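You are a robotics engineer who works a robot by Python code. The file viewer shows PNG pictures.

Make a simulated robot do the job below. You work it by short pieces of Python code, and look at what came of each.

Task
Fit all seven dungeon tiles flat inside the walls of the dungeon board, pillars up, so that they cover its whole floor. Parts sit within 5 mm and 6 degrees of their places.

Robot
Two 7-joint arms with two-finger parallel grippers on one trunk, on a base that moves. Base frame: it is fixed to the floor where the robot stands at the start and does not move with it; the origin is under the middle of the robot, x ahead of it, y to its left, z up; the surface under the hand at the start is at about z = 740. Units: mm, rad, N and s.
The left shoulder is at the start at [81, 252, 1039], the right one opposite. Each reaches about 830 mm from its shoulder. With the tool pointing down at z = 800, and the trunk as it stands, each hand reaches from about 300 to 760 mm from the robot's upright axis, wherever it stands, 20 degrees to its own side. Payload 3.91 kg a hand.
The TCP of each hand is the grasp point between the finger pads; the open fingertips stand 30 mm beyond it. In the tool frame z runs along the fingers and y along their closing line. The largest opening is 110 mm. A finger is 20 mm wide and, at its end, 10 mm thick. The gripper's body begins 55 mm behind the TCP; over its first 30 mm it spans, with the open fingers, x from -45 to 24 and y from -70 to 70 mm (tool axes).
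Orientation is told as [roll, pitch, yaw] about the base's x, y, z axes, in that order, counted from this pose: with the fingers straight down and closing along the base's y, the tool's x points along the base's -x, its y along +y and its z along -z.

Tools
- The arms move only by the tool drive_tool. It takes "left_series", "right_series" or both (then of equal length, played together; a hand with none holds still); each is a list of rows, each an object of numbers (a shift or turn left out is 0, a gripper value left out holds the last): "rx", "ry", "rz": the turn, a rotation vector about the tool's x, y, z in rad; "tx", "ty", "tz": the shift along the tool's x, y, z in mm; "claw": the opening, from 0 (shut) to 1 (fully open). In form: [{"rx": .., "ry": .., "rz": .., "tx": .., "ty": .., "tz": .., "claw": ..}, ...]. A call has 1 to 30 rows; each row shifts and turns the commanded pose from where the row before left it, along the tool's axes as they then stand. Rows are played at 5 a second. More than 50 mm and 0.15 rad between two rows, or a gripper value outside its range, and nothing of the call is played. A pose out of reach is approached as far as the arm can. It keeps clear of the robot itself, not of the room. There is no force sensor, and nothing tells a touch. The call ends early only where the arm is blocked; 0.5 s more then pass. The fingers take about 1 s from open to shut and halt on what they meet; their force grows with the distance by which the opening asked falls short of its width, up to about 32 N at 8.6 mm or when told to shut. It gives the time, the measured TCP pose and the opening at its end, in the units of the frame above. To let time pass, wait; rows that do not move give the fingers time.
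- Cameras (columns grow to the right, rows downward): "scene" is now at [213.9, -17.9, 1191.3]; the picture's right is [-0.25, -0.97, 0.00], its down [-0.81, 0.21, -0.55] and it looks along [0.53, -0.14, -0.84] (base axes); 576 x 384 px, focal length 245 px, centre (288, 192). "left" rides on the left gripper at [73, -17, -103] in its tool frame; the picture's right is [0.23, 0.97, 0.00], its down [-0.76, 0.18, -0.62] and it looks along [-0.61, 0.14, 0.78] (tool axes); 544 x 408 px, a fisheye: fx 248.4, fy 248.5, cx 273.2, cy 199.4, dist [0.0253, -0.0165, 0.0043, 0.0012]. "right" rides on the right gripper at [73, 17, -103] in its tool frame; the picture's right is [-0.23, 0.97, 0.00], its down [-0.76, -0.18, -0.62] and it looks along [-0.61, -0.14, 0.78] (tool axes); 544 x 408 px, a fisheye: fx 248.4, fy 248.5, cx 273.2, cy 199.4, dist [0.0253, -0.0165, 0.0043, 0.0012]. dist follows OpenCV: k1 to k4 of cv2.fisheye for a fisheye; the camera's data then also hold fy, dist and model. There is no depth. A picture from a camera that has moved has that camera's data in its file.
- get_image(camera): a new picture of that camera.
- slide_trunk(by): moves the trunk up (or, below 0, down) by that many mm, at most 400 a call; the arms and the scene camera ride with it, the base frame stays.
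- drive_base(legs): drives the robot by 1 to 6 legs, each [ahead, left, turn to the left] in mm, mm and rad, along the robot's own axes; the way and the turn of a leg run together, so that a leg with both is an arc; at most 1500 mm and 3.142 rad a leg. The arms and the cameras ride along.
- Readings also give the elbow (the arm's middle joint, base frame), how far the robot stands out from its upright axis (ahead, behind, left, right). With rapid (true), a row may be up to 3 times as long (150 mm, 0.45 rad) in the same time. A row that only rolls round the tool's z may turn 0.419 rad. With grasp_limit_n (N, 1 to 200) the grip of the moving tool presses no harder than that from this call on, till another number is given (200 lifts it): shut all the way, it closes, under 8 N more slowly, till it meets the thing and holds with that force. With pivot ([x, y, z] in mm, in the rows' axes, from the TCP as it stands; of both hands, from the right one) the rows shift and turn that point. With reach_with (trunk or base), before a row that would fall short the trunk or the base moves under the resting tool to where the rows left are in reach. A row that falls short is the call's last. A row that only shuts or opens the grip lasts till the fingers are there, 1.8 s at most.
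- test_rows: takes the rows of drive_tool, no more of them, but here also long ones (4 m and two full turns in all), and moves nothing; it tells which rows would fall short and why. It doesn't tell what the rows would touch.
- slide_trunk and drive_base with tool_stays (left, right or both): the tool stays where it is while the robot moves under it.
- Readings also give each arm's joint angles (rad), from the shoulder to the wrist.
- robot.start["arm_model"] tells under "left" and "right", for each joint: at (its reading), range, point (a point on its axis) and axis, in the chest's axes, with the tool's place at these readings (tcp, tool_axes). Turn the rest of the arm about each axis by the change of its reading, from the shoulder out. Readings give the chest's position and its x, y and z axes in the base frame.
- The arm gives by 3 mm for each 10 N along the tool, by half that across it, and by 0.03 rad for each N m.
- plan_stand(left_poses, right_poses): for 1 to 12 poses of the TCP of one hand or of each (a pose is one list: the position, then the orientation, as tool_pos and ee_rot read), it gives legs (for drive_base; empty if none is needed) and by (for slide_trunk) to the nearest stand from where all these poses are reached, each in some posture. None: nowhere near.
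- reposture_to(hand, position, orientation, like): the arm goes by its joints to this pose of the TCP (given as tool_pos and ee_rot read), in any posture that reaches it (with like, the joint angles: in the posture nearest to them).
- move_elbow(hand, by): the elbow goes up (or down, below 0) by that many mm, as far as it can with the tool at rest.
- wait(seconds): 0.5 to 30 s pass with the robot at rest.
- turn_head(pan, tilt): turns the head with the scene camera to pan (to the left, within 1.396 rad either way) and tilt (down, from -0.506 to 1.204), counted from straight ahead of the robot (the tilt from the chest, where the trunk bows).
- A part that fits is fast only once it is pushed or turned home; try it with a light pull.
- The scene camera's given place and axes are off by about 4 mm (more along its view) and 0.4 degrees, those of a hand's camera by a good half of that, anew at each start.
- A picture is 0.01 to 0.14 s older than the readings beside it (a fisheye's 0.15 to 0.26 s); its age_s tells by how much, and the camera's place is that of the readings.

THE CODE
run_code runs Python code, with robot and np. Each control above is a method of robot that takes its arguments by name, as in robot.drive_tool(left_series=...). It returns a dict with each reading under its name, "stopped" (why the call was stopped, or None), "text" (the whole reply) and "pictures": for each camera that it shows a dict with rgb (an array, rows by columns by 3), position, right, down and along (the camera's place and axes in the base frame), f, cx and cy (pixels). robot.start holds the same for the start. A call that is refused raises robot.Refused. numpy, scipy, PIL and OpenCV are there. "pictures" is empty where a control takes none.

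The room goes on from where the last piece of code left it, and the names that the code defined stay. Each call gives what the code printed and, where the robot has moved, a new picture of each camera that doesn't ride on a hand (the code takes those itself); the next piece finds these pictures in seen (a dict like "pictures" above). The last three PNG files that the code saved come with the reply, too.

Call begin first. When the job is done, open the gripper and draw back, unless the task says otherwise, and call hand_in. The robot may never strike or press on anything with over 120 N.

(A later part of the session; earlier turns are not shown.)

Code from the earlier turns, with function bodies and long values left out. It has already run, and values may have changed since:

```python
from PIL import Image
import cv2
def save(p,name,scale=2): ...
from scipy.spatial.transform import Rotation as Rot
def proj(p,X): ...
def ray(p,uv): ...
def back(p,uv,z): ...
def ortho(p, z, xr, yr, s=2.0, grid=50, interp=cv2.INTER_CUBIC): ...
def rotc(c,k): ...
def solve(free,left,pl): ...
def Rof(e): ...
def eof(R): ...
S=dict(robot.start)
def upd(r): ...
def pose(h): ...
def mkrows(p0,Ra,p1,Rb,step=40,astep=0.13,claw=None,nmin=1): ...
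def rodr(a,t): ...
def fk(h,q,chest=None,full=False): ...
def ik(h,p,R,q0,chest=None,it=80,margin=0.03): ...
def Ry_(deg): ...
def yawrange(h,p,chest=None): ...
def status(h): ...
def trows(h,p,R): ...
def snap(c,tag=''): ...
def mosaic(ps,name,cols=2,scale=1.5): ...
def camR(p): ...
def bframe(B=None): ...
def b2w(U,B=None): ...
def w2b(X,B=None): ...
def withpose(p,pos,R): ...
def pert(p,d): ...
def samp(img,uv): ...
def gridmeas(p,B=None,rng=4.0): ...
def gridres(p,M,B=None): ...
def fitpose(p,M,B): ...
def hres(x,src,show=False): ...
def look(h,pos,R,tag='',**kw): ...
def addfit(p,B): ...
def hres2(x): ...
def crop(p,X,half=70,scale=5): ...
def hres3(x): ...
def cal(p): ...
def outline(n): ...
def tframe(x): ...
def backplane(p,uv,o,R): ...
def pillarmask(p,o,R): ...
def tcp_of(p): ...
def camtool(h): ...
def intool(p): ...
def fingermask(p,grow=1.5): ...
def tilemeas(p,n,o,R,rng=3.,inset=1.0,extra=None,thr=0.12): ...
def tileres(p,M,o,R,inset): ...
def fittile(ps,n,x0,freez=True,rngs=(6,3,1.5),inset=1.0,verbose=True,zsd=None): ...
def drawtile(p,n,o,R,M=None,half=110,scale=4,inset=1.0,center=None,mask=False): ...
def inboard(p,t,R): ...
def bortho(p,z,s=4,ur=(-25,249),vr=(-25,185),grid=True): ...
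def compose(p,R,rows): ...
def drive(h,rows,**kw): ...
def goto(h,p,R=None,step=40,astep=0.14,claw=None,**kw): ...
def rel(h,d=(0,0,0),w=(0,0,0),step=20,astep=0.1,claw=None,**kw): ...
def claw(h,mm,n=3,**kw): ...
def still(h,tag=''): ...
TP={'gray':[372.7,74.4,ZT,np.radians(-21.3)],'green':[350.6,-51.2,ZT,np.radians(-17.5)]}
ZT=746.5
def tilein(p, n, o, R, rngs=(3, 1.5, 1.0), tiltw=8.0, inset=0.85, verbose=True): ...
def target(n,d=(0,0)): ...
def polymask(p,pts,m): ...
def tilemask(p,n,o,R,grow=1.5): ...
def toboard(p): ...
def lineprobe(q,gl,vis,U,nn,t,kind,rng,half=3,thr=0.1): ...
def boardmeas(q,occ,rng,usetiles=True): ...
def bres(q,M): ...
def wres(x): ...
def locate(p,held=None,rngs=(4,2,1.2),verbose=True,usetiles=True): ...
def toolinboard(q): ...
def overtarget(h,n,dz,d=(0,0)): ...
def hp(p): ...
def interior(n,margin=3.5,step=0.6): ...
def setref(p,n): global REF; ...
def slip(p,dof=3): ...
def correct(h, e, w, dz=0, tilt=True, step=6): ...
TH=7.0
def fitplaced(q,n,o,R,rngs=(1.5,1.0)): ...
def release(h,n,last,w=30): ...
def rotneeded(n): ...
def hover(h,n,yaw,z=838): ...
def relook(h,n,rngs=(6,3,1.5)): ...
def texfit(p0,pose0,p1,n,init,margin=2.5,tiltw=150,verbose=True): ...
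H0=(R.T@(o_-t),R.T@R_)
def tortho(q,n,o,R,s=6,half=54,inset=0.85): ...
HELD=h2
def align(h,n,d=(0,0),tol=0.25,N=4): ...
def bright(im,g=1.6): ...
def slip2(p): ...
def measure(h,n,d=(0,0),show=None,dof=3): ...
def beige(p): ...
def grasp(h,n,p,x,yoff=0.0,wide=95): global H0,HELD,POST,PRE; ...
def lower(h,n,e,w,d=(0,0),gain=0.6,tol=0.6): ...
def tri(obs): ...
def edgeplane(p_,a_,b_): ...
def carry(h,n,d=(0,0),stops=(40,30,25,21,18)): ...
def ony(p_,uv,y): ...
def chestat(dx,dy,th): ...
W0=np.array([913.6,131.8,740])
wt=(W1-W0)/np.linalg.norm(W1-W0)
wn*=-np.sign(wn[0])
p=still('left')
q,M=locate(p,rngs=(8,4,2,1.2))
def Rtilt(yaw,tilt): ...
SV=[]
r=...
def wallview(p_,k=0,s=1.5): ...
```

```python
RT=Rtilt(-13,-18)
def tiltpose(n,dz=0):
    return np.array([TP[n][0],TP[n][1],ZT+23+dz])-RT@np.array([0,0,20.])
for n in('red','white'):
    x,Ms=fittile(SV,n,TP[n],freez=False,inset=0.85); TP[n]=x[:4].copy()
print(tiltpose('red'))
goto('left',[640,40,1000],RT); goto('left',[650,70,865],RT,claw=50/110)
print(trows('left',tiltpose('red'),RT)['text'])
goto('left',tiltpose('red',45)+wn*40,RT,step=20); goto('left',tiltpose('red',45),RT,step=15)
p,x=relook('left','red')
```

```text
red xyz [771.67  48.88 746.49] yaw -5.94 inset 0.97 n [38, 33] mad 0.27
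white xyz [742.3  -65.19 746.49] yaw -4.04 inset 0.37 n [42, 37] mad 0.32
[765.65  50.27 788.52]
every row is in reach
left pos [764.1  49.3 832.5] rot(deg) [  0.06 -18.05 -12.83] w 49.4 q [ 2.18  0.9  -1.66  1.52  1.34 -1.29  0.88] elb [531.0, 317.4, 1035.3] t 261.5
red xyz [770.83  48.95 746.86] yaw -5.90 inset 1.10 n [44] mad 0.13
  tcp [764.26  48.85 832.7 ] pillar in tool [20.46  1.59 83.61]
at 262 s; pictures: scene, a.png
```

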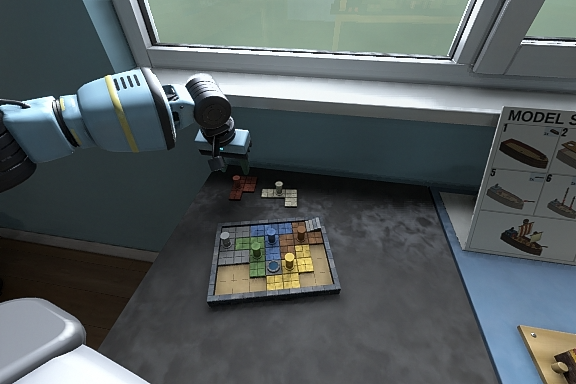

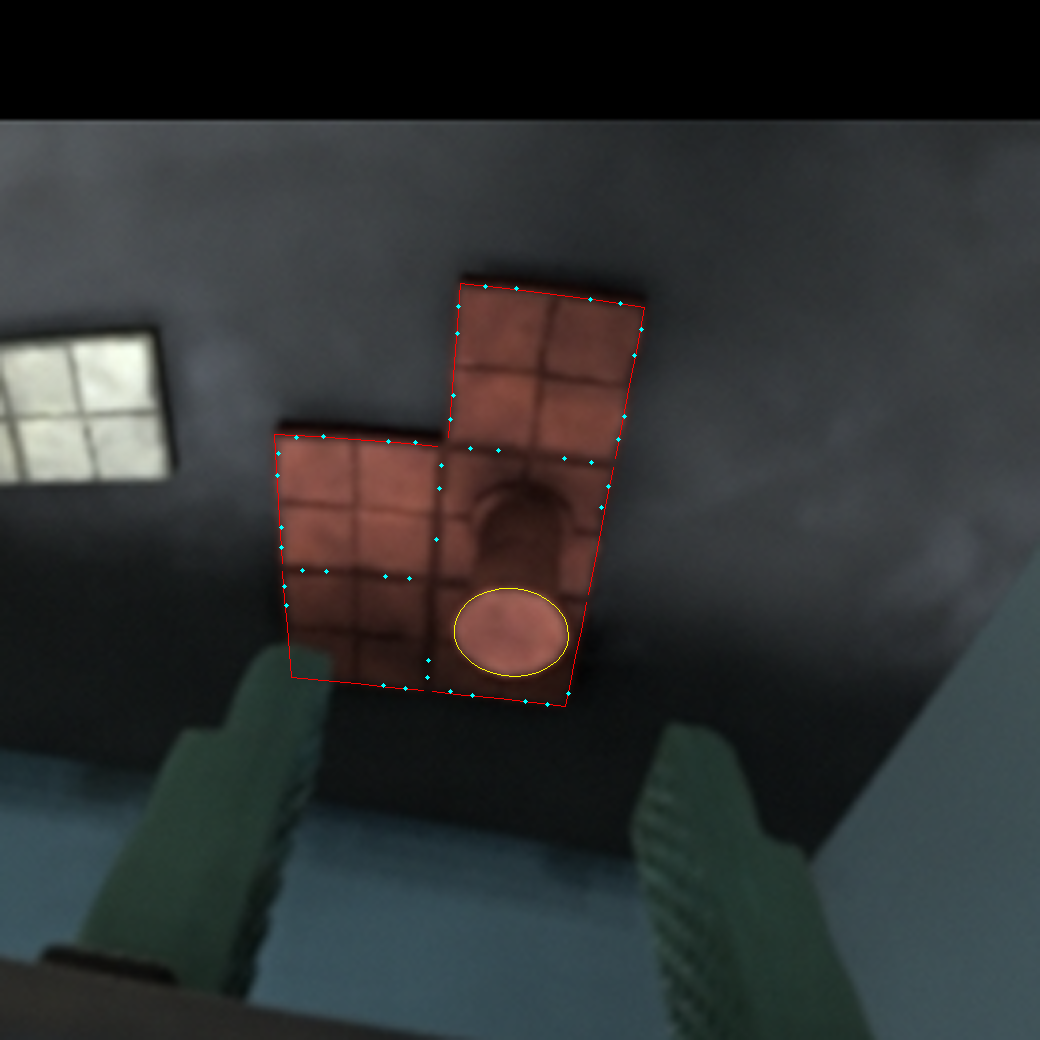

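```python
def tiltgrasp(n,p,x):
    global HELD
    h='left'; TP[n]=np.r_[x[:2],ZT,x[3]]; t,R=tcp_of(p); g=tiltpose(n)
    rel(h,[g[0]-t[0],g[1]-t[1],0]); rel(h,[0,0,g[2]-t[2]],step=15)
    for i in range(3):
        p=still(h); x,Ms=fittile([p],n,TP[n],freez=False,inset=0.85,rngs=(4,2,1)); t,R=tcp_of(p); TP[n]=x[:4].copy(); d=tiltpose(n)-t; print('  off',d)
        assert len(Ms[0])>15 and np.linalg.norm(d)<6
        if np.linalg.norm(d)<1.3 or i==2: break
        rel(h,0.7*d)
    o_,R_=tframe(x[:4]); H0=(R.T@(o_-t),R.T@R_); pre=p
    claw(h,26,2); claw(h,0,2,grasp_limit_n=25); print('  width',S[h+'_width']); assert 15<S[h+'_width']<22
    rel(h,[0,0,15],step=8)
    p=still(h); oo,RR,M=tilein(p,n,*H0,tiltw=10); HELD=texfit(pre,H0,p,n,(oo,RR),tiltw=30)
    rel(h,wn*25+[0,0,20],step=15); rel(h,wn*30+[0,0,35],step=15); status(h)
    p=still(h); Image.fromarray(drawtile(intool(p),n,*HELD,None,120,4)).save('a.png')
tiltgrasp('red',p,x)
```

```text
red xyz [772.92  49.58 746.5 ] yaw -5.90 inset 0.94 n [31] mad 0.13
  off [ 1.08 -0.04 -1.1 ]
red xyz [772.71  48.89 746.5 ] yaw -6.16 inset 0.74 n [30] mad 0.15
  off [ 0.93 -0.33 -0.78]
  width 17.8
red in tool [ 6.81  0.17 42.61] turn from init [-0.03 -0.43 -0.7 ] normal [-17.34   0.18 -54.61] inset 0.74 n 29 mad 0.14
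  tex [ 7.35  0.31 42.23] turn [ 0.62  2.12 -0.59] normal [-19.76   0.78 -53.78] cc 0.90 5149
left pos [712.5  64.7 859.4] rot(deg) [ -0.06 -17.93 -12.95] w 17.8 q [ 2.21  1.02 -1.65  1.77  1.33 -1.36  1.  ] elb [513.7, 353.7, 1050.2] t 271.0
at 271 s; pictures: scene, a.png
```

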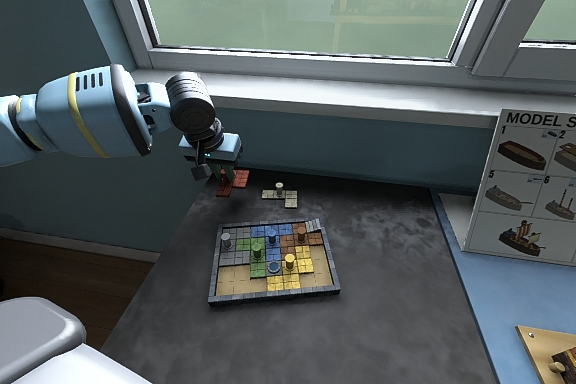

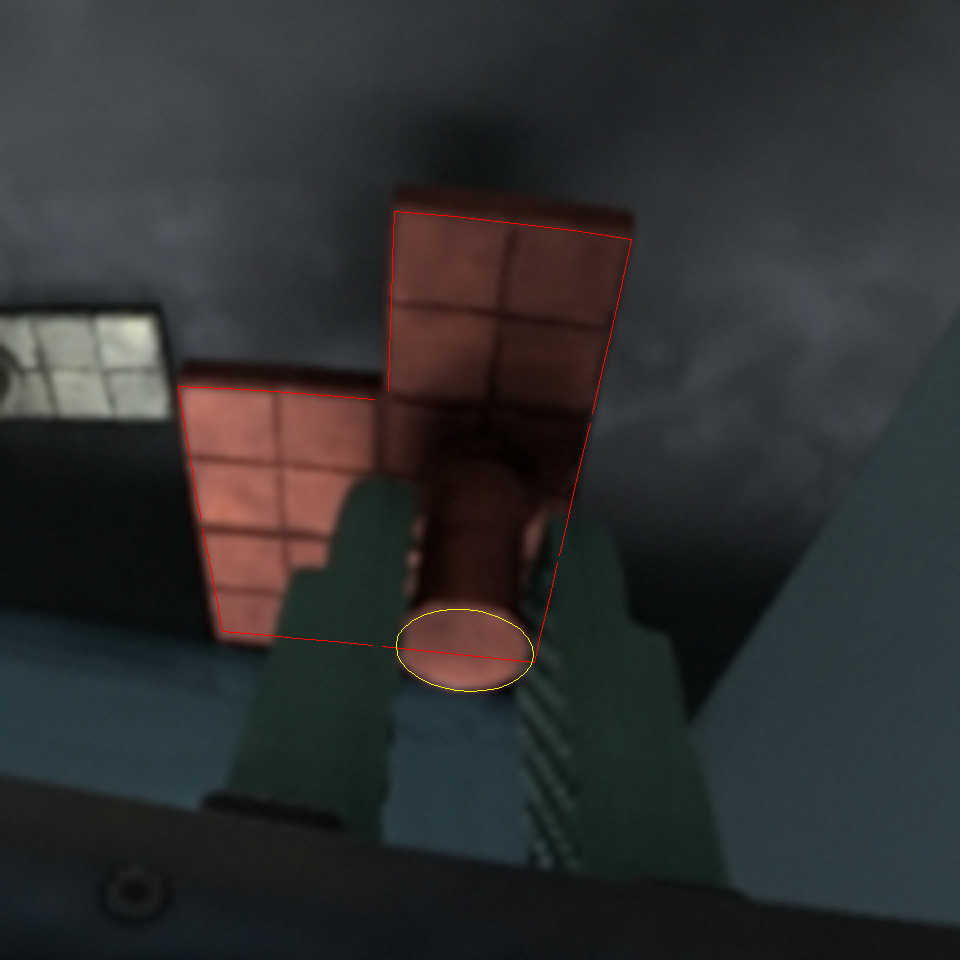

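```python
def setdown(n,xy,yaw):
    h='left'; Rn=Rtilt(yaw,-18); foot=np.array([7.1,0.2,41.9])
    g=np.array([xy[0],xy[1],ZT])-Rn@foot
    for z in(75,0): 
        r=trows(h,g+[0,0,z],Rn); print(r['text']); assert 'every row' in r['text']
    goto(h,g+[0,0,75],Rn,step=30,astep=0.12); goto(h,g+[0,0,12],Rn,step=15)
    zs=[tcp_of(still(h))[0][2] for i in range(2)]; print(zs,g[2])
    rel(h,[0,0,g[2]-0.6-np.mean(zs)],step=4); p=still(h); t,R=tcp_of(p); print(t,g)
    claw(h,22,2); claw(h,45,3); rel(h,[0,0,45],step=12); rel(h,[0,0,25])
    TP[n]=np.array([xy[0],xy[1],ZT,TP[n][3]+np.radians(yaw+13)]); p,x=relook(h,n); TP[n]=np.r_[x[:2],ZT,x[3]]
setdown('red',(440,-255),37)
print(rotneeded('red'))
```

```text
every row is in reach
every row is in reach
[np.float64(798.926067775486), np.float64(799.038220715947)] 788.543288692829
[ 434.07 -257.04  789.74] [ 435.17 -258.89  788.54]
left pos [ 434.6 -257.8  859.3] rot(deg) [ -0.11 -18.05  36.84] w 44.9 q [ 2.25 -0.1  -1.66  1.48  1.51 -1.76  2.64] elb [487.5, -4.3, 1062.4] t 284.1
red xyz [ 439.68 -254.58  745.87] yaw 43.68 inset 0.79 n [49] mad 0.15
  tcp [ 434.53 -258.73  859.92] pillar in tool [ 28.99   0.43 110.49]
49.2915654637103
at 284 s; pictures: scene, a.png
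```

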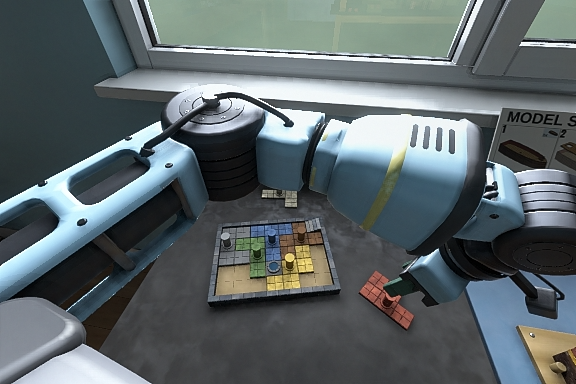

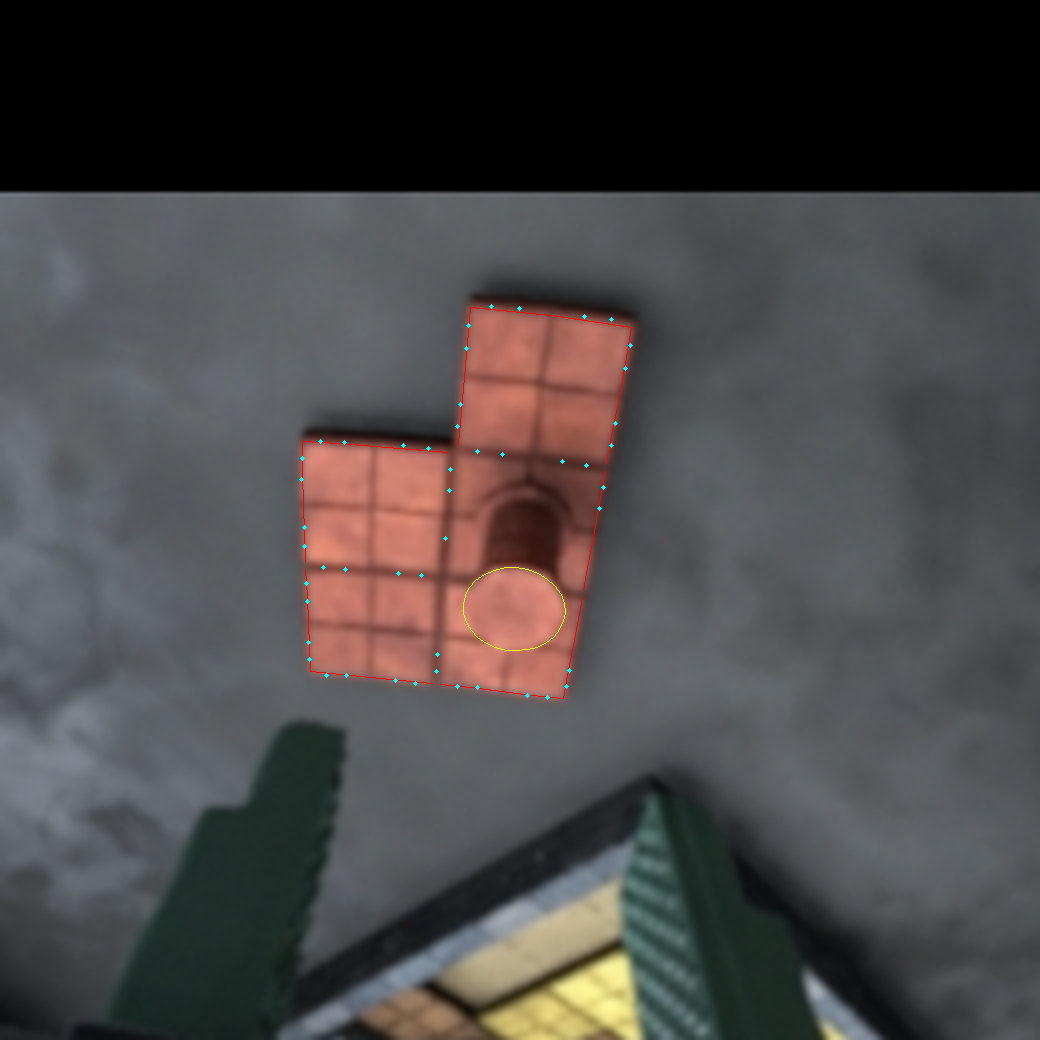

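```python
goto('right',[240,-520,1000])
goto('left',[440,-250,865],0); goto('left',[440,-255,862],-90); goto('left',[440,-255,862],-170)
p,x=hover('left','red',-177-rotneeded('red'))
```

```text
left pos [ 439.9 -254.6  838.5] rot(deg) [ -0.11   0.06 133.61] w 49.9 q [ 2.13  0.07 -1.55  1.55  1.53 -1.59 -2.02] elb [516.8, 42.7, 1022.5] t 295.4
red xyz [ 439.08 -255.85  745.31] yaw 43.86 inset 0.83 n [47] mad 0.13
  tcp [ 440.27 -256.28  837.2 ] pillar in tool [-1.26  0.84 91.89]
at 295 s; pictures: scene, a.png
```

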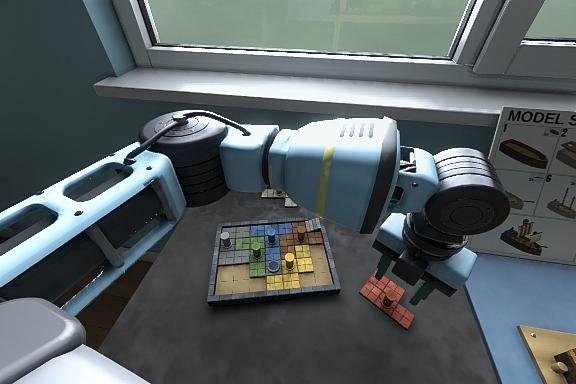

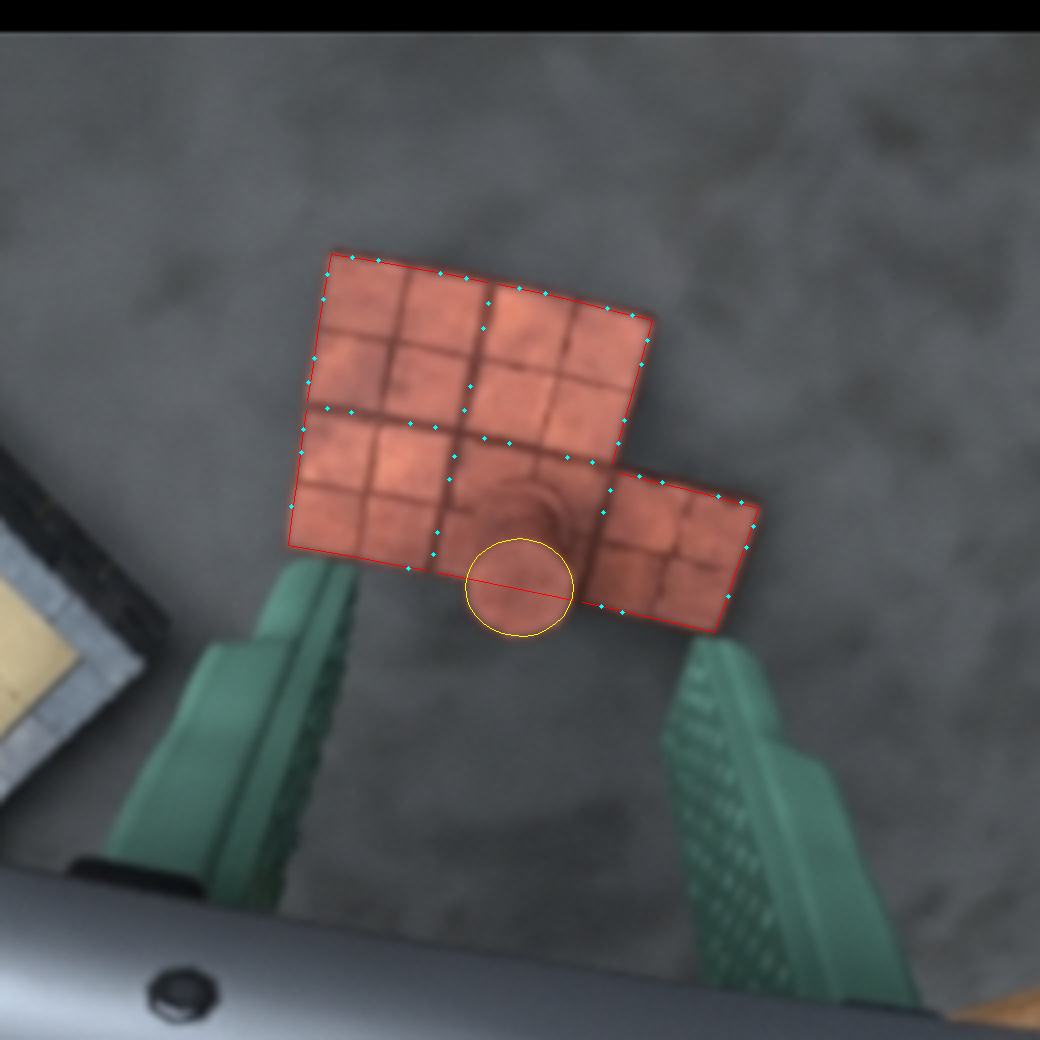

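```python
grasp('left','red',p,x,wide=90)
```

```text
red xyz [ 439.2  -255.37  744.5 ] yaw 43.49 inset 0.76 n [47] mad 0.11
  pillar in tool [-0.36  0.16 42.95]
red xyz [ 438.77 -255.4   745.65] yaw 43.69 inset 0.65 n [46] mad 0.11
  pillar in tool [-0.45  0.27 42.16]
  width 18.0
red in tool [-0.07  0.16 41.43] turn from init [-0.26 -0.28 -0.24] normal [  0.29  -0.32 -57.3 ] inset 0.81 n 43 mad 0.08
  tex [-0.28  0.03 42.16] turn [-0.06  0.75  0.04] normal [ -0.74  -0.12 -57.3 ] cc 0.98 11510
red in tool [-0.1   0.12 41.46] turn from init [-0.14 -1.14 -0.19] normal [  0.41  -0.26 -57.3 ] inset 0.76 n 43 mad 0.07
  tex [-0.27  0.02 42.16] turn [-0.03  0.77  0.03] normal [ -0.75  -0.09 -57.3 ] cc 0.98 11503
left pos [ 438.  -255.1  857.5] rot(deg) [ -0.11  -0.06 133.61] w 18.0 q [ 2.16  0.07 -1.54  1.56  1.57 -1.61 -2.02] elb [518.1, 44.0, 1037.2] t 305.5
at 306 s; pictures: scene, a.png
```

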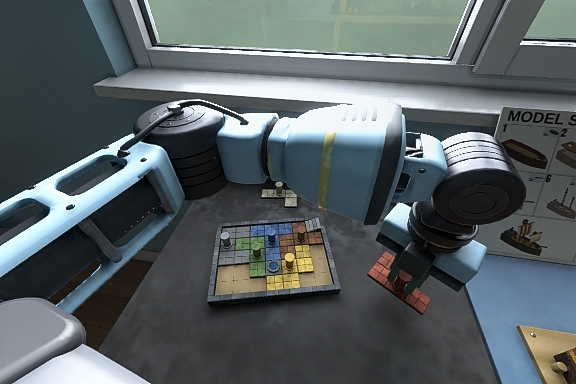

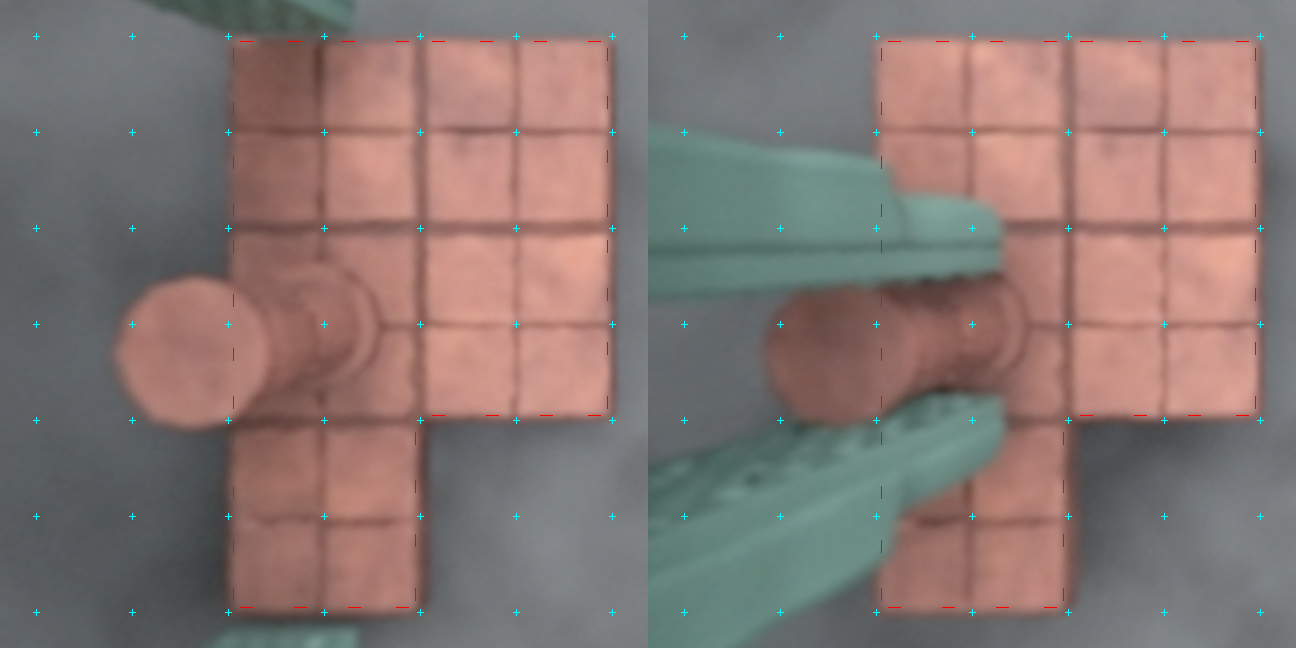

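```python
def blend(n):
    global HELD
    h1=texfit(PRE,H0,POST,n,HELD,tiltw=800); o2,R2,_=tilein(POST,n,*H0,tiltw=100)
    HELD=((h1[0]+o2)/2,Rot.from_matrix([h1[1],h1[1],R2]).mean().as_matrix()); setref(POST,n)
blend('red')
D=(0.1,0.15)
e,w,L=carry('left','red',D,stops=(36,27,22,18))
```

```text
tex [-0.3   0.02 42.14] turn [-0.02  0.4   0.03] normal [ -0.39  -0.08 -57.3 ] cc 0.98 11509
red in tool [ 0.02  0.14 41.3 ] turn from init [-0.02 -0.03 -0.15] normal [  0.04  -0.08 -57.3 ] inset 0.81 n 43 mad 0.08
  goal [480.74  13.31 858.19] [  -0.08   -0.24 -176.97]
  loc [-0.41  0.53 -0.69] [-0.17  0.   -0.15] {'g': 2, 'wi': 22, 'wo': 19, 't': 19} mad 0.05
  red: to go [ -0.13   1.58 -61.38] turn [ 0.46  0.12 -0.02] | slip [0.09 0.34] (0.03 deg) cc 0.97
  loc [-0.17 -0.73  0.28] [-0.26  0.11 -0.06] {'g': 4, 'wi': 24, 'wo': 20, 't': 18} mad 0.06
  red: to go [ -0.15   0.94 -35.81] turn [-0.02  0.08  0.01] | slip [0.08 0.34] (0.03 deg) cc 0.97
  loc [-0.56 -0.27  0.08] [-0.28  0.03  0.03] {'g': 3, 'wi': 23, 'wo': 26, 't': 18} mad 0.04
  red: to go [ -0.31   0.35 -26.67] turn [ 0.03  0.09 -0.01] | slip [0.08 0.34] (0.04 deg) cc 0.97
  loc [-0.54  1.37 -0.45] [-0.2  -0.03 -0.05] {'g': 3, 'wi': 22, 'wo': 26, 't': 18} mad 0.06
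  red: to go [ -0.49  -0.44 -21.87] turn [0.04 0.13 0.  ] | slip [0.06 0.34] (0.03 deg) cc 0.97
  loc [ 0.1  -0.23 -0.39] [-0.19  0.18 -0.13] {'g': 3, 'wi': 21, 'wo': 26, 't': 18} mad 0.05
  red: to go [  0.41  -0.47 -17.82] turn [ 0.02  0.08 -0.  ] | slip [0.05 0.34] (0.02 deg) cc 0.97
left pos [481.5  14.1 813.9] rot(deg) [   0.06    0.06 -176.87] w 18.0 q [ 2.05  0.92 -1.57  2.29  1.47 -1.55 -1.27] elb [528.7, 321.1, 1013.7] t 313.1
at 313 s; pictures: scene, a.png
```

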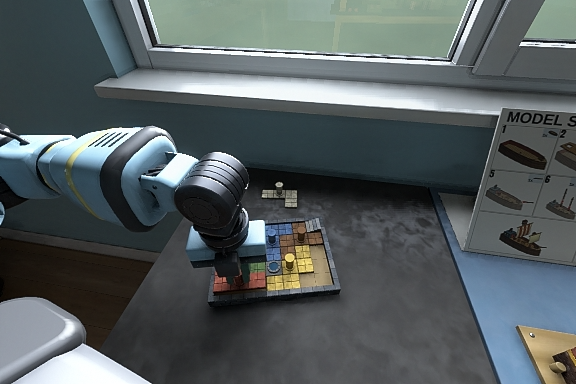

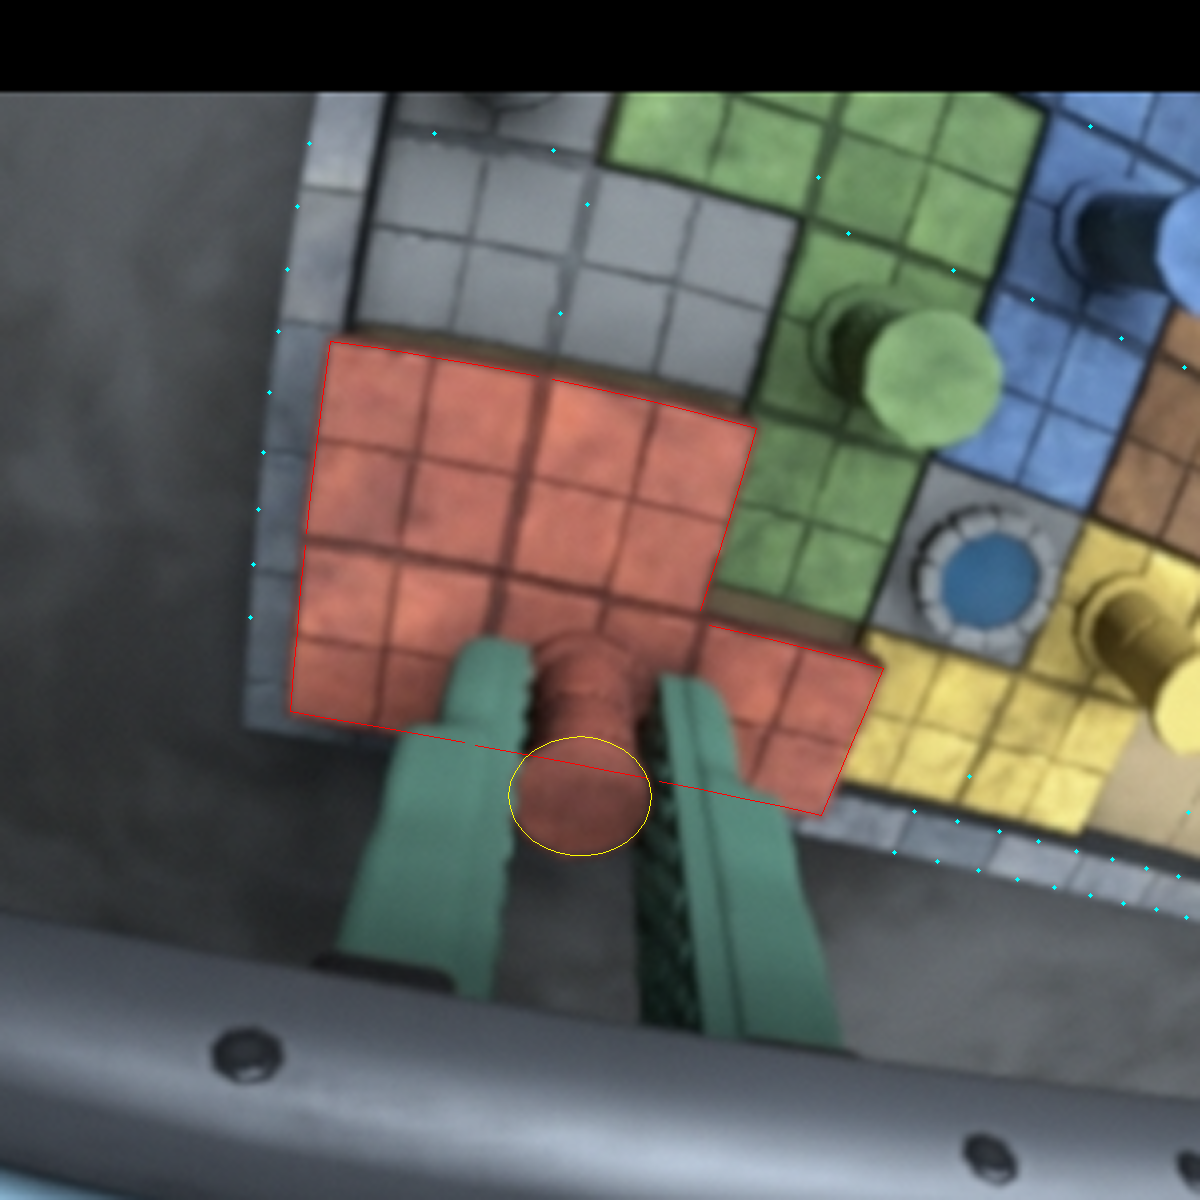

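```python
e,w,L,ok=lower('left','red',e,w,D); print(ok)
```

```text
loc [-0.48  0.32 -0.29] [-0.22  0.01 -0.08] {'g': 3, 'wi': 21, 'wo': 26, 't': 18} mad 0.06
  red: to go [  0.57  -0.48 -15.4 ] turn [0.07 0.18 0.  ] | slip [0.04 0.34] (0.02 deg) cc 0.97
  loc [-1.01  0.37 -1.56] [-0.34 -0.09  0.  ] {'g': 3, 'wi': 21, 'wo': 25, 't': 18} mad 0.07
  red: to go [  0.56  -0.06 -13.49] turn [ 0.12  0.2  -0.01] | slip [0.04 0.34] (0.04 deg) cc 0.97
  loc [ 0.15 -0.5  -1.5 ] [-0.27  0.09 -0.04] {'g': 3, 'wi': 21, 'wo': 26, 't': 17} mad 0.05
  red: to go [ -0.47   0.14 -11.39] turn [0.01 0.1  0.  ] | slip [0.03 0.34] (0.03 deg) cc 0.97
  loc [-0.17  0.27 -0.75] [-0.31  0.04 -0.04] {'g': 3, 'wi': 21, 'wo': 26, 't': 18} mad 0.07
  red: to go [ 0.64  0.03 -8.01] turn [ 0.06  0.18 -0.02] | slip [0.02 0.34] (0.03 deg) cc 0.97
  again
  loc [-0.66  0.9  -0.44] [-0.37 -0.05 -0.1 ] {'g': 3, 'wi': 21, 'wo': 26, 't': 18} mad 0.06
  red: to go [ -0.4   -0.04 -12.71] turn [0.12 0.22 0.01] | slip [0.02 0.34] (0.03 deg) cc 0.97
  loc [-0.46  0.14 -0.75] [-0.32 -0.01 -0.07] {'g': 3, 'wi': 21, 'wo': 25, 't': 18} mad 0.05
  red: to go [  0.53  -0.04 -11.54] turn [ 0.08  0.19 -0.01] | slip [0.01 0.34] (0.06 deg) cc 0.97
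  loc [ 0.12 -0.31  0.72] [-0.29 -0.   -0.  ] {'g': 3, 'wi': 21, 'wo': 26, 't': 17} mad 0.08
  red: to go [-0.03  0.08 -8.33] turn [ 0.03  0.1  -0.01] | slip [0.   0.34] (0.04 deg) cc 0.97
  loc [-1.2   0.11  0.31] [-0.3   0.04 -0.11] {'g': 3, 'wi': 21, 'wo': 26, 't': 17} mad 0.06
  red: to go [ 0.05  0.08 -3.92] turn [ 0.09  0.2  -0.01] | slip [-0.01  0.34] (0.05 deg) cc 0.97
  loc [ 1.01  0.65 -1.12] [-0.25 -0.05 -0.07] {'g': 3, 'wi': 21, 'wo': 25, 't': 18} mad 0.06
  red: to go [0.1  0.06 0.46] turn [0.04 0.24 0.  ] | slip [0.06 0.32] (0.02 deg) cc 0.97
left pos [481.3  14.4 797.1] rot(deg) [   0.06    0.06 -176.87] w 18.0 q [ 2.01  0.91 -1.59  2.29  1.42 -1.53 -1.27] elb [527.1, 316.6, 1003.2] t 322.6
True
at 323 s; pictures: scene, a.png
```

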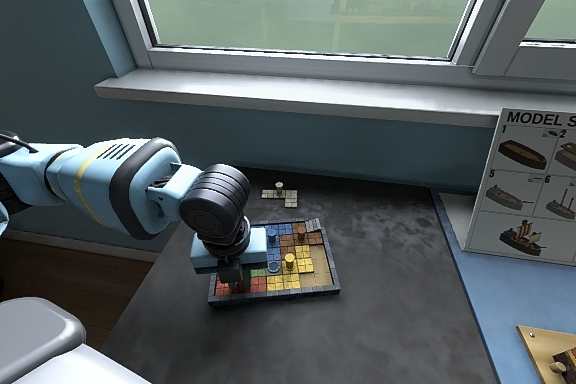

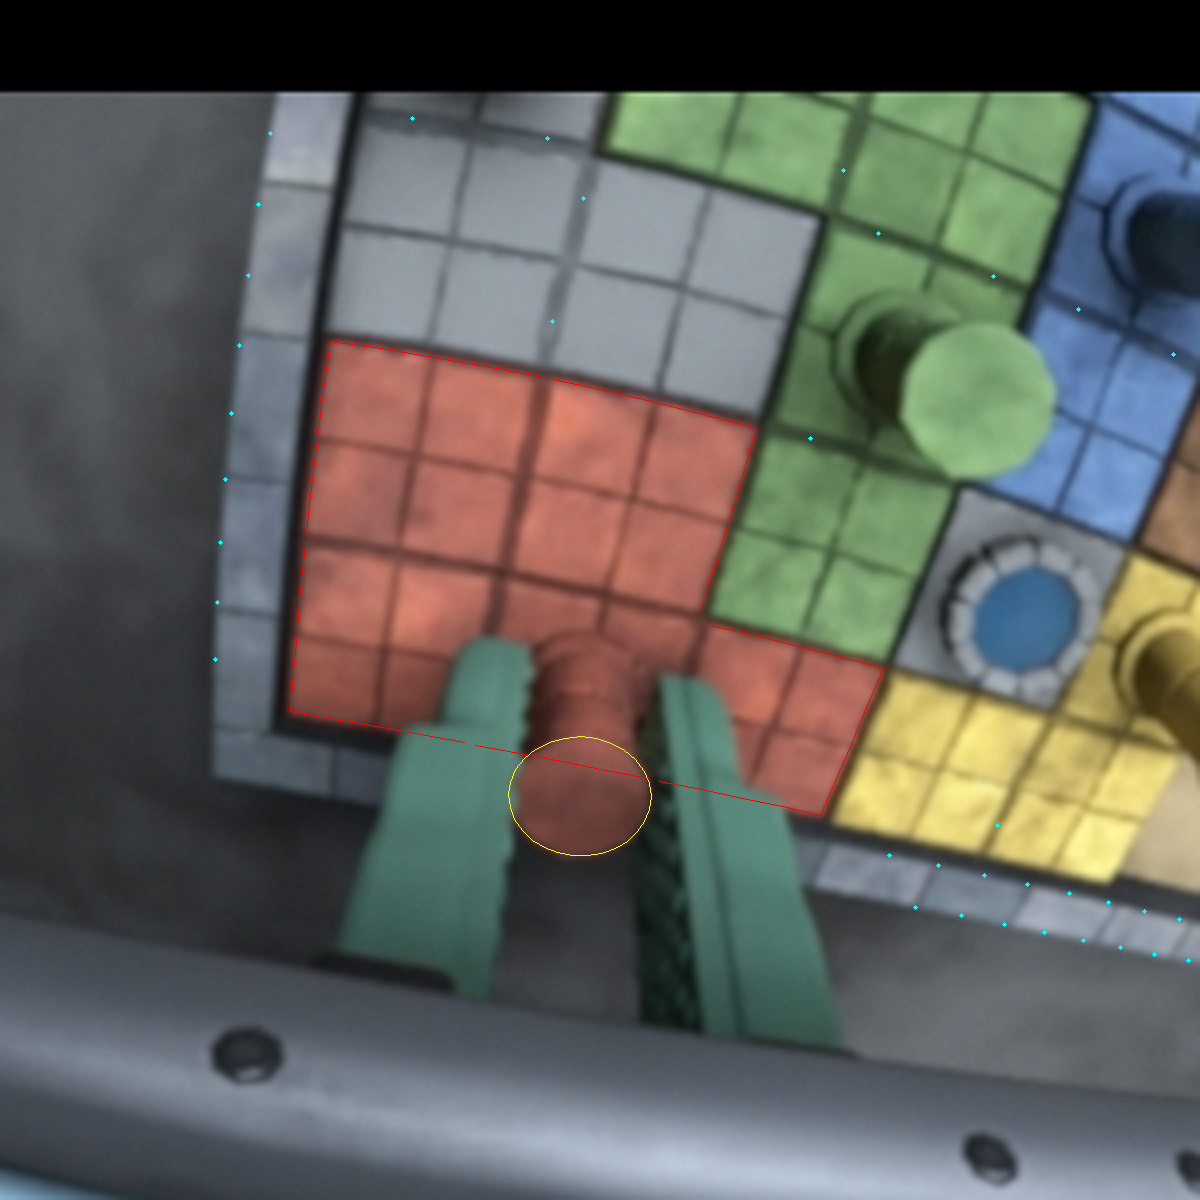

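```python
q=release('left','red',L); status('left')
Image.fromarray(bright(bortho(q,TH),1.3)).save('b.png')
goto('left',[540,-20,870],-95); goto('left',[620,-35,865],RT,claw=50/110)
r=trows('left',tiltpose('white'),RT); print(r['text']); assert 'every row' in r['text']
goto('left',tiltpose('white',50)+wn*40,RT,step=20); goto('left',tiltpose('white',45),RT,step=15)
p,x=relook('left','white')
```

```text
loc [ 0.56  0.49 -0.29] [-0.03  0.05 -0.15] {'g': 2, 'wi': 28, 'wo': 31, 't': 0} mad 0.04
  red lies off by [-0.12 -0.11  0.  ] -0.11 deg n 54
left pos [479.8  14.  856.1] rot(deg) [  -0.29    0.06 -176.99] w 59.9 q [ 2.11  0.91 -1.5   2.3   1.57 -1.62 -1.26] elb [530.0, 316.0, 1033.7] t 328.0
every row is in reach
left pos [735.7 -63.  834.5] rot(deg) [ -0.11 -18.16 -12.89] w 50.1 q [ 2.05  0.64 -1.47  1.45  1.21 -1.42  1.03] elb [554.2, 227.3, 1013.5] t 336.1
white xyz [742.38 -64.52 744.65] yaw -4.06 inset 0.70 n [46] mad 0.12
  tcp [735.77 -62.8  832.85] pillar in tool [20.99 -0.09 85.94]
at 336 s; pictures: scene, b.png, a.png
```

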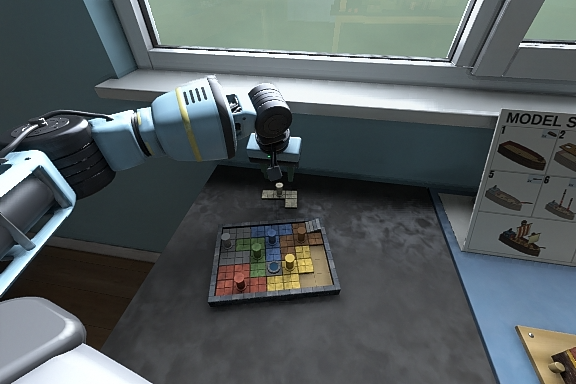

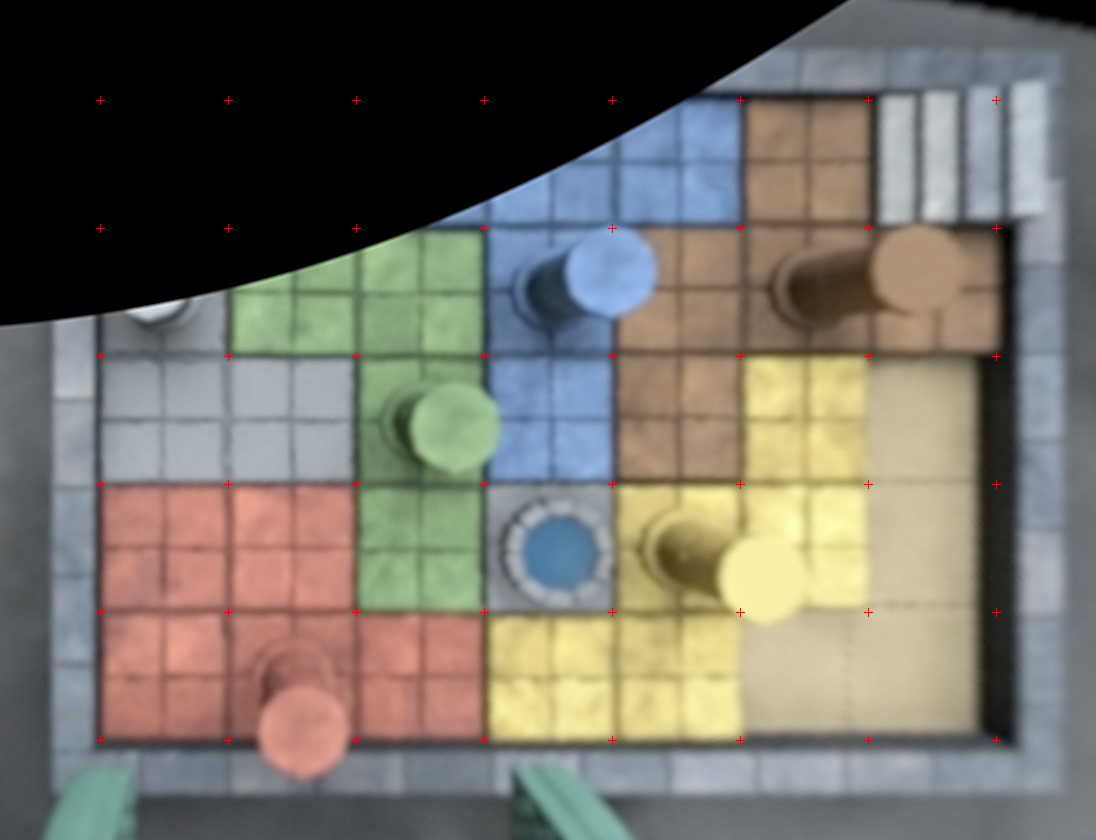

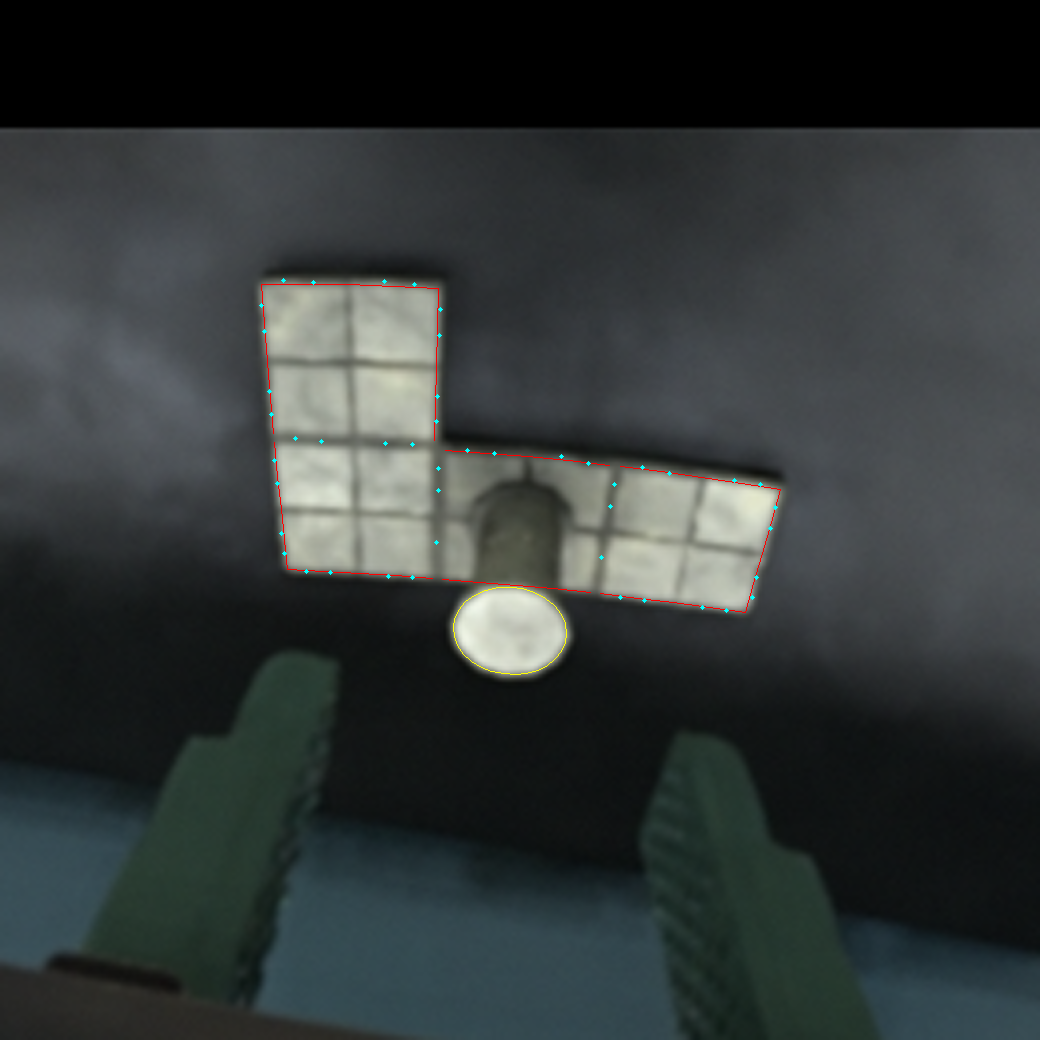

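```python
tiltgrasp('white',p,x)
```

```text
white xyz [741.36 -65.18 746.5 ] yaw -4.03 inset 1.23 n [39] mad 0.16
  off [-1.36  0.56 -0.85]
white xyz [741.84 -65.27 746.5 ] yaw -4.20 inset 0.85 n [37] mad 0.12
  off [ 0.65 -0.79 -1.04]
white xyz [742.27 -66.37 746.5 ] yaw -3.90 inset 0.91 n [39] mad 0.19
  off [0.61 0.36 0.07]
  width 17.7
white in tool [ 6.9   0.24 41.79] turn from init [ 0.21 -0.33  0.23] normal [-17.56  -0.09 -54.54] inset 0.77 n 39 mad 0.12
  tex [ 6.72  0.3  42.07] turn [-0.24 -0.14 -0.11] normal [-17.74  -0.42 -54.48] cc 0.88 7062
left pos [682.8 -51.2 857.8] rot(deg) [ -0.11 -18.16 -12.89] w 17.7 q [ 2.1   0.73 -1.48  1.71  1.24 -1.5   1.19] elb [546.2, 260.8, 1027.3] t 345.5
at 346 s; pictures: scene, a.png
```

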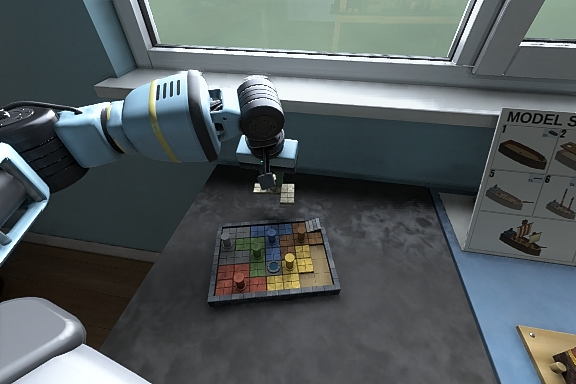

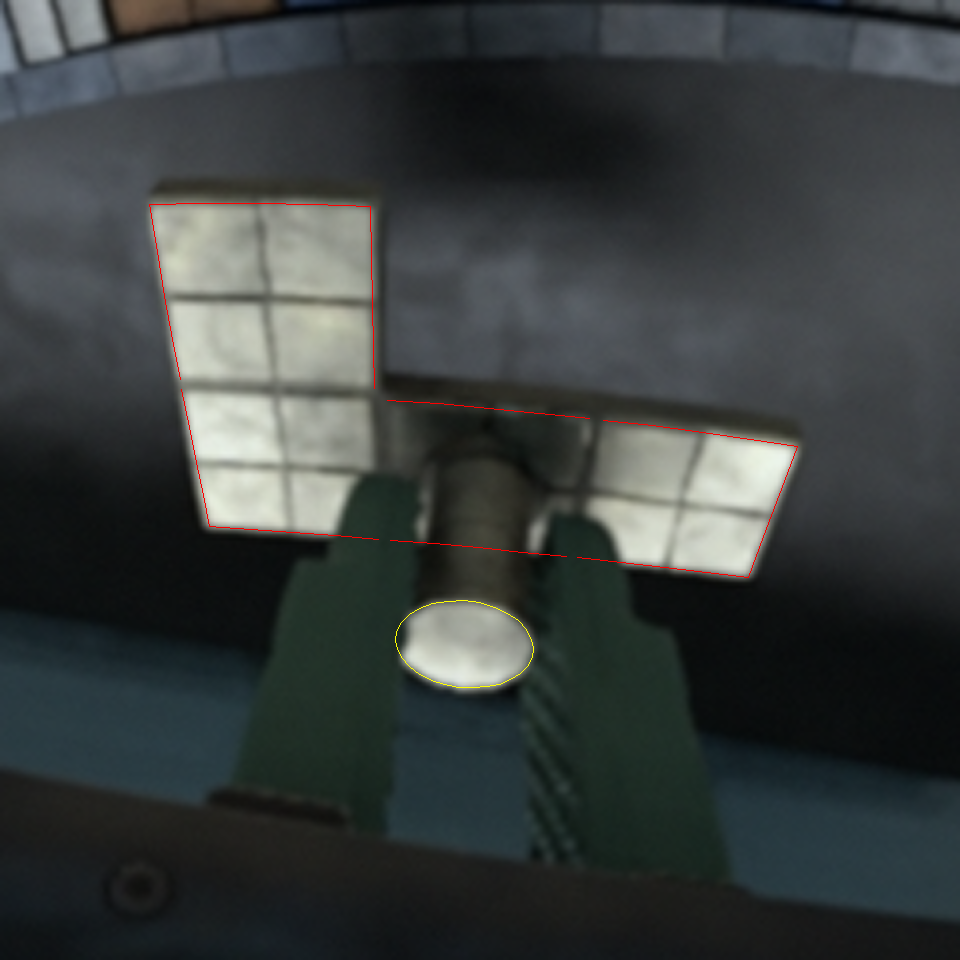

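```python
setdown('white',(440,-262),-13)
print(rotneeded('white'))
p,x=hover('left','white',-87-rotneeded('white'))
```

```text
every row is in reach
every row is in reach
[np.float64(800.5474699786283), np.float64(800.6596254841812)] 788.543288692829
[ 434.24 -261.84  787.72] [ 433.92 -260.8   788.54]
left pos [ 434.9 -260.6  857.3] rot(deg) [ -0.11 -17.93 -12.83] w 44.6 q [ 2.09  0.02 -1.5   1.7   1.21 -1.74  1.86] elb [510.2, 30.6, 1016.8] t 356.8
white xyz [ 438.89 -262.79  745.55] yaw -3.77 inset 0.71 n [45] mad 0.11
  tcp [ 432.12 -261.02  857.25] pillar in tool [ 27.55   0.24 108.47]
-83.26194692862435
left pos [ 439.7 -262.7  838. ] rot(deg) [ 0.17 -0.23 -3.95] w 49.5 q [ 2.    0.03 -1.41  1.52  1.4  -1.72  1.83] elb [511.6, 35.6, 988.1] t 359.6
white xyz [ 440.77 -263.47  744.46] yaw -3.81 inset 0.67 n [40] mad 0.09
  tcp [ 439.27 -264.07  836.41] pillar in tool [-1.02  0.6  91.96]
at 360 s; pictures: scene, a.png
```

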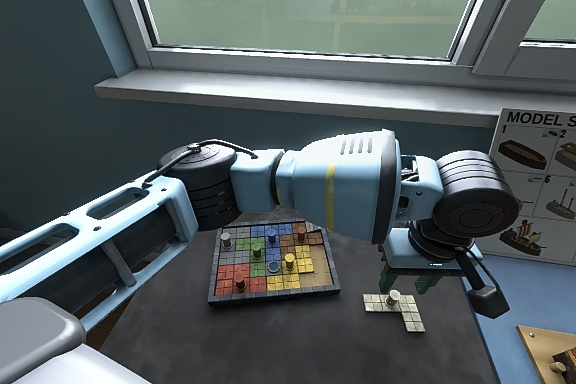

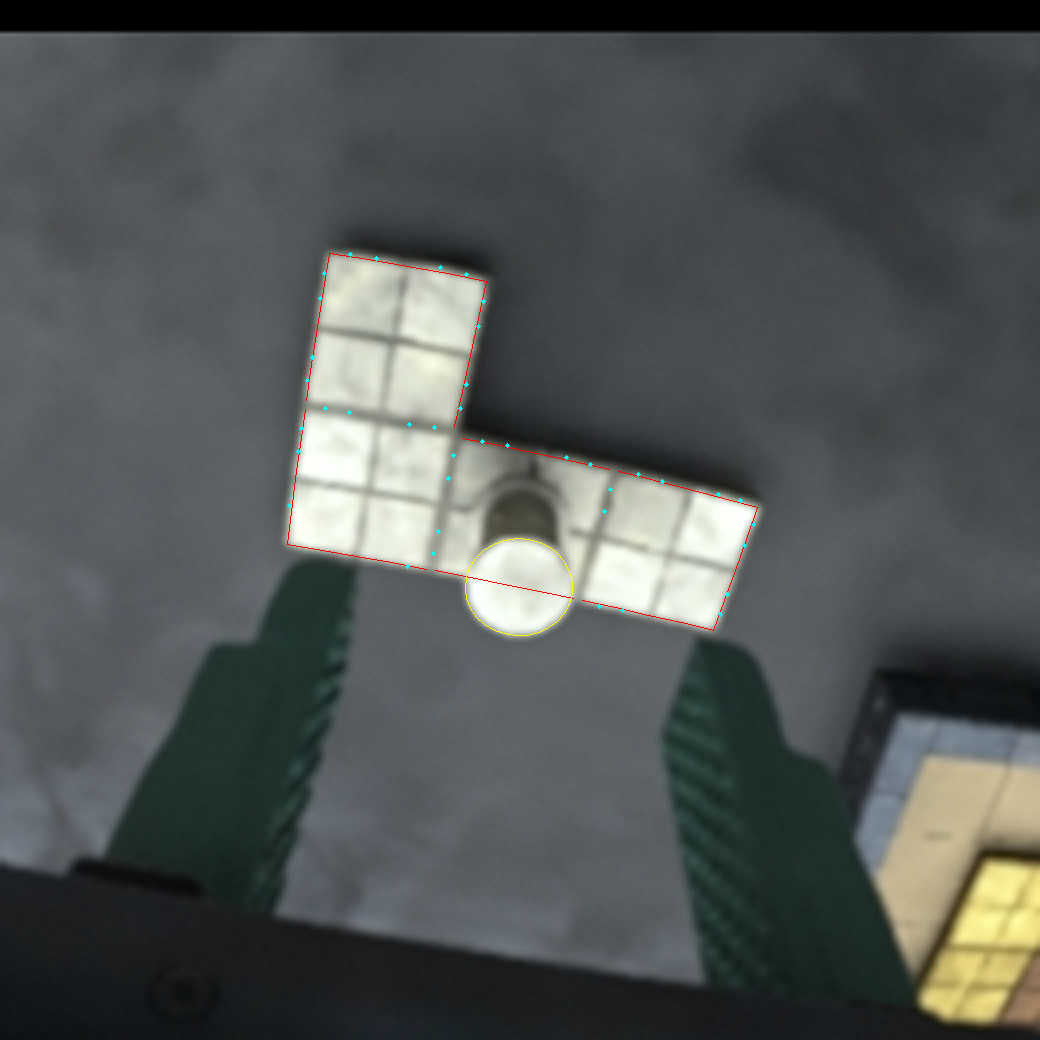

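```python
grasp('left','white',p,x,wide=90); blend('white')
```

```text
white xyz [ 438.94 -261.8   746.58] yaw -3.93 inset 0.84 n [39] mad 0.16
  pillar in tool [ 0.79 -0.41 43.17]
white xyz [ 439.38 -262.29  746.47] yaw -3.94 inset 0.92 n [39] mad 0.13
  pillar in tool [ 0.89 -0.38 41.61]
  width 17.9
white in tool [-0.05  0.17 42.35] turn from init [-0.01  0.04 -0.15] normal [ -0.29   0.08 -57.3 ] inset 0.71 n 34 mad 0.07
  tex [ 0.24  0.12 41.59] turn [-0.47  0.35 -0.28] normal [ -0.6   -0.38 -57.29] cc 0.95 7424
white in tool [-0.28  0.11 42.66] turn from init [ 0.12 -0.1   0.09] normal [ -0.5   -0.26 -57.3 ] inset 0.65 n 34 mad 0.10
  tex [ 0.26  0.13 41.55] turn [-0.4   0.45 -0.28] normal [ -0.69  -0.32 -57.29] cc 0.95 7431
left pos [ 438.8 -261.2  858.8] rot(deg) [ 0.17 -0.23 -3.95] w 17.9 q [ 2.02  0.03 -1.38  1.52  1.42 -1.75  1.83] elb [514.4, 34.9, 997.5] t 369.5
  tex [ 0.23  0.13 41.58] turn [-0.35  0.12 -0.29] normal [ -0.36  -0.27 -57.3 ] cc 0.94 7430
white in tool [-0.11  0.15 42.29] turn from init [-0.01  0.01 -0.15] normal [ -0.26   0.08 -57.3 ] inset 0.76 n 34 mad 0.09
at 370 s; pictures: scene, a.png
```

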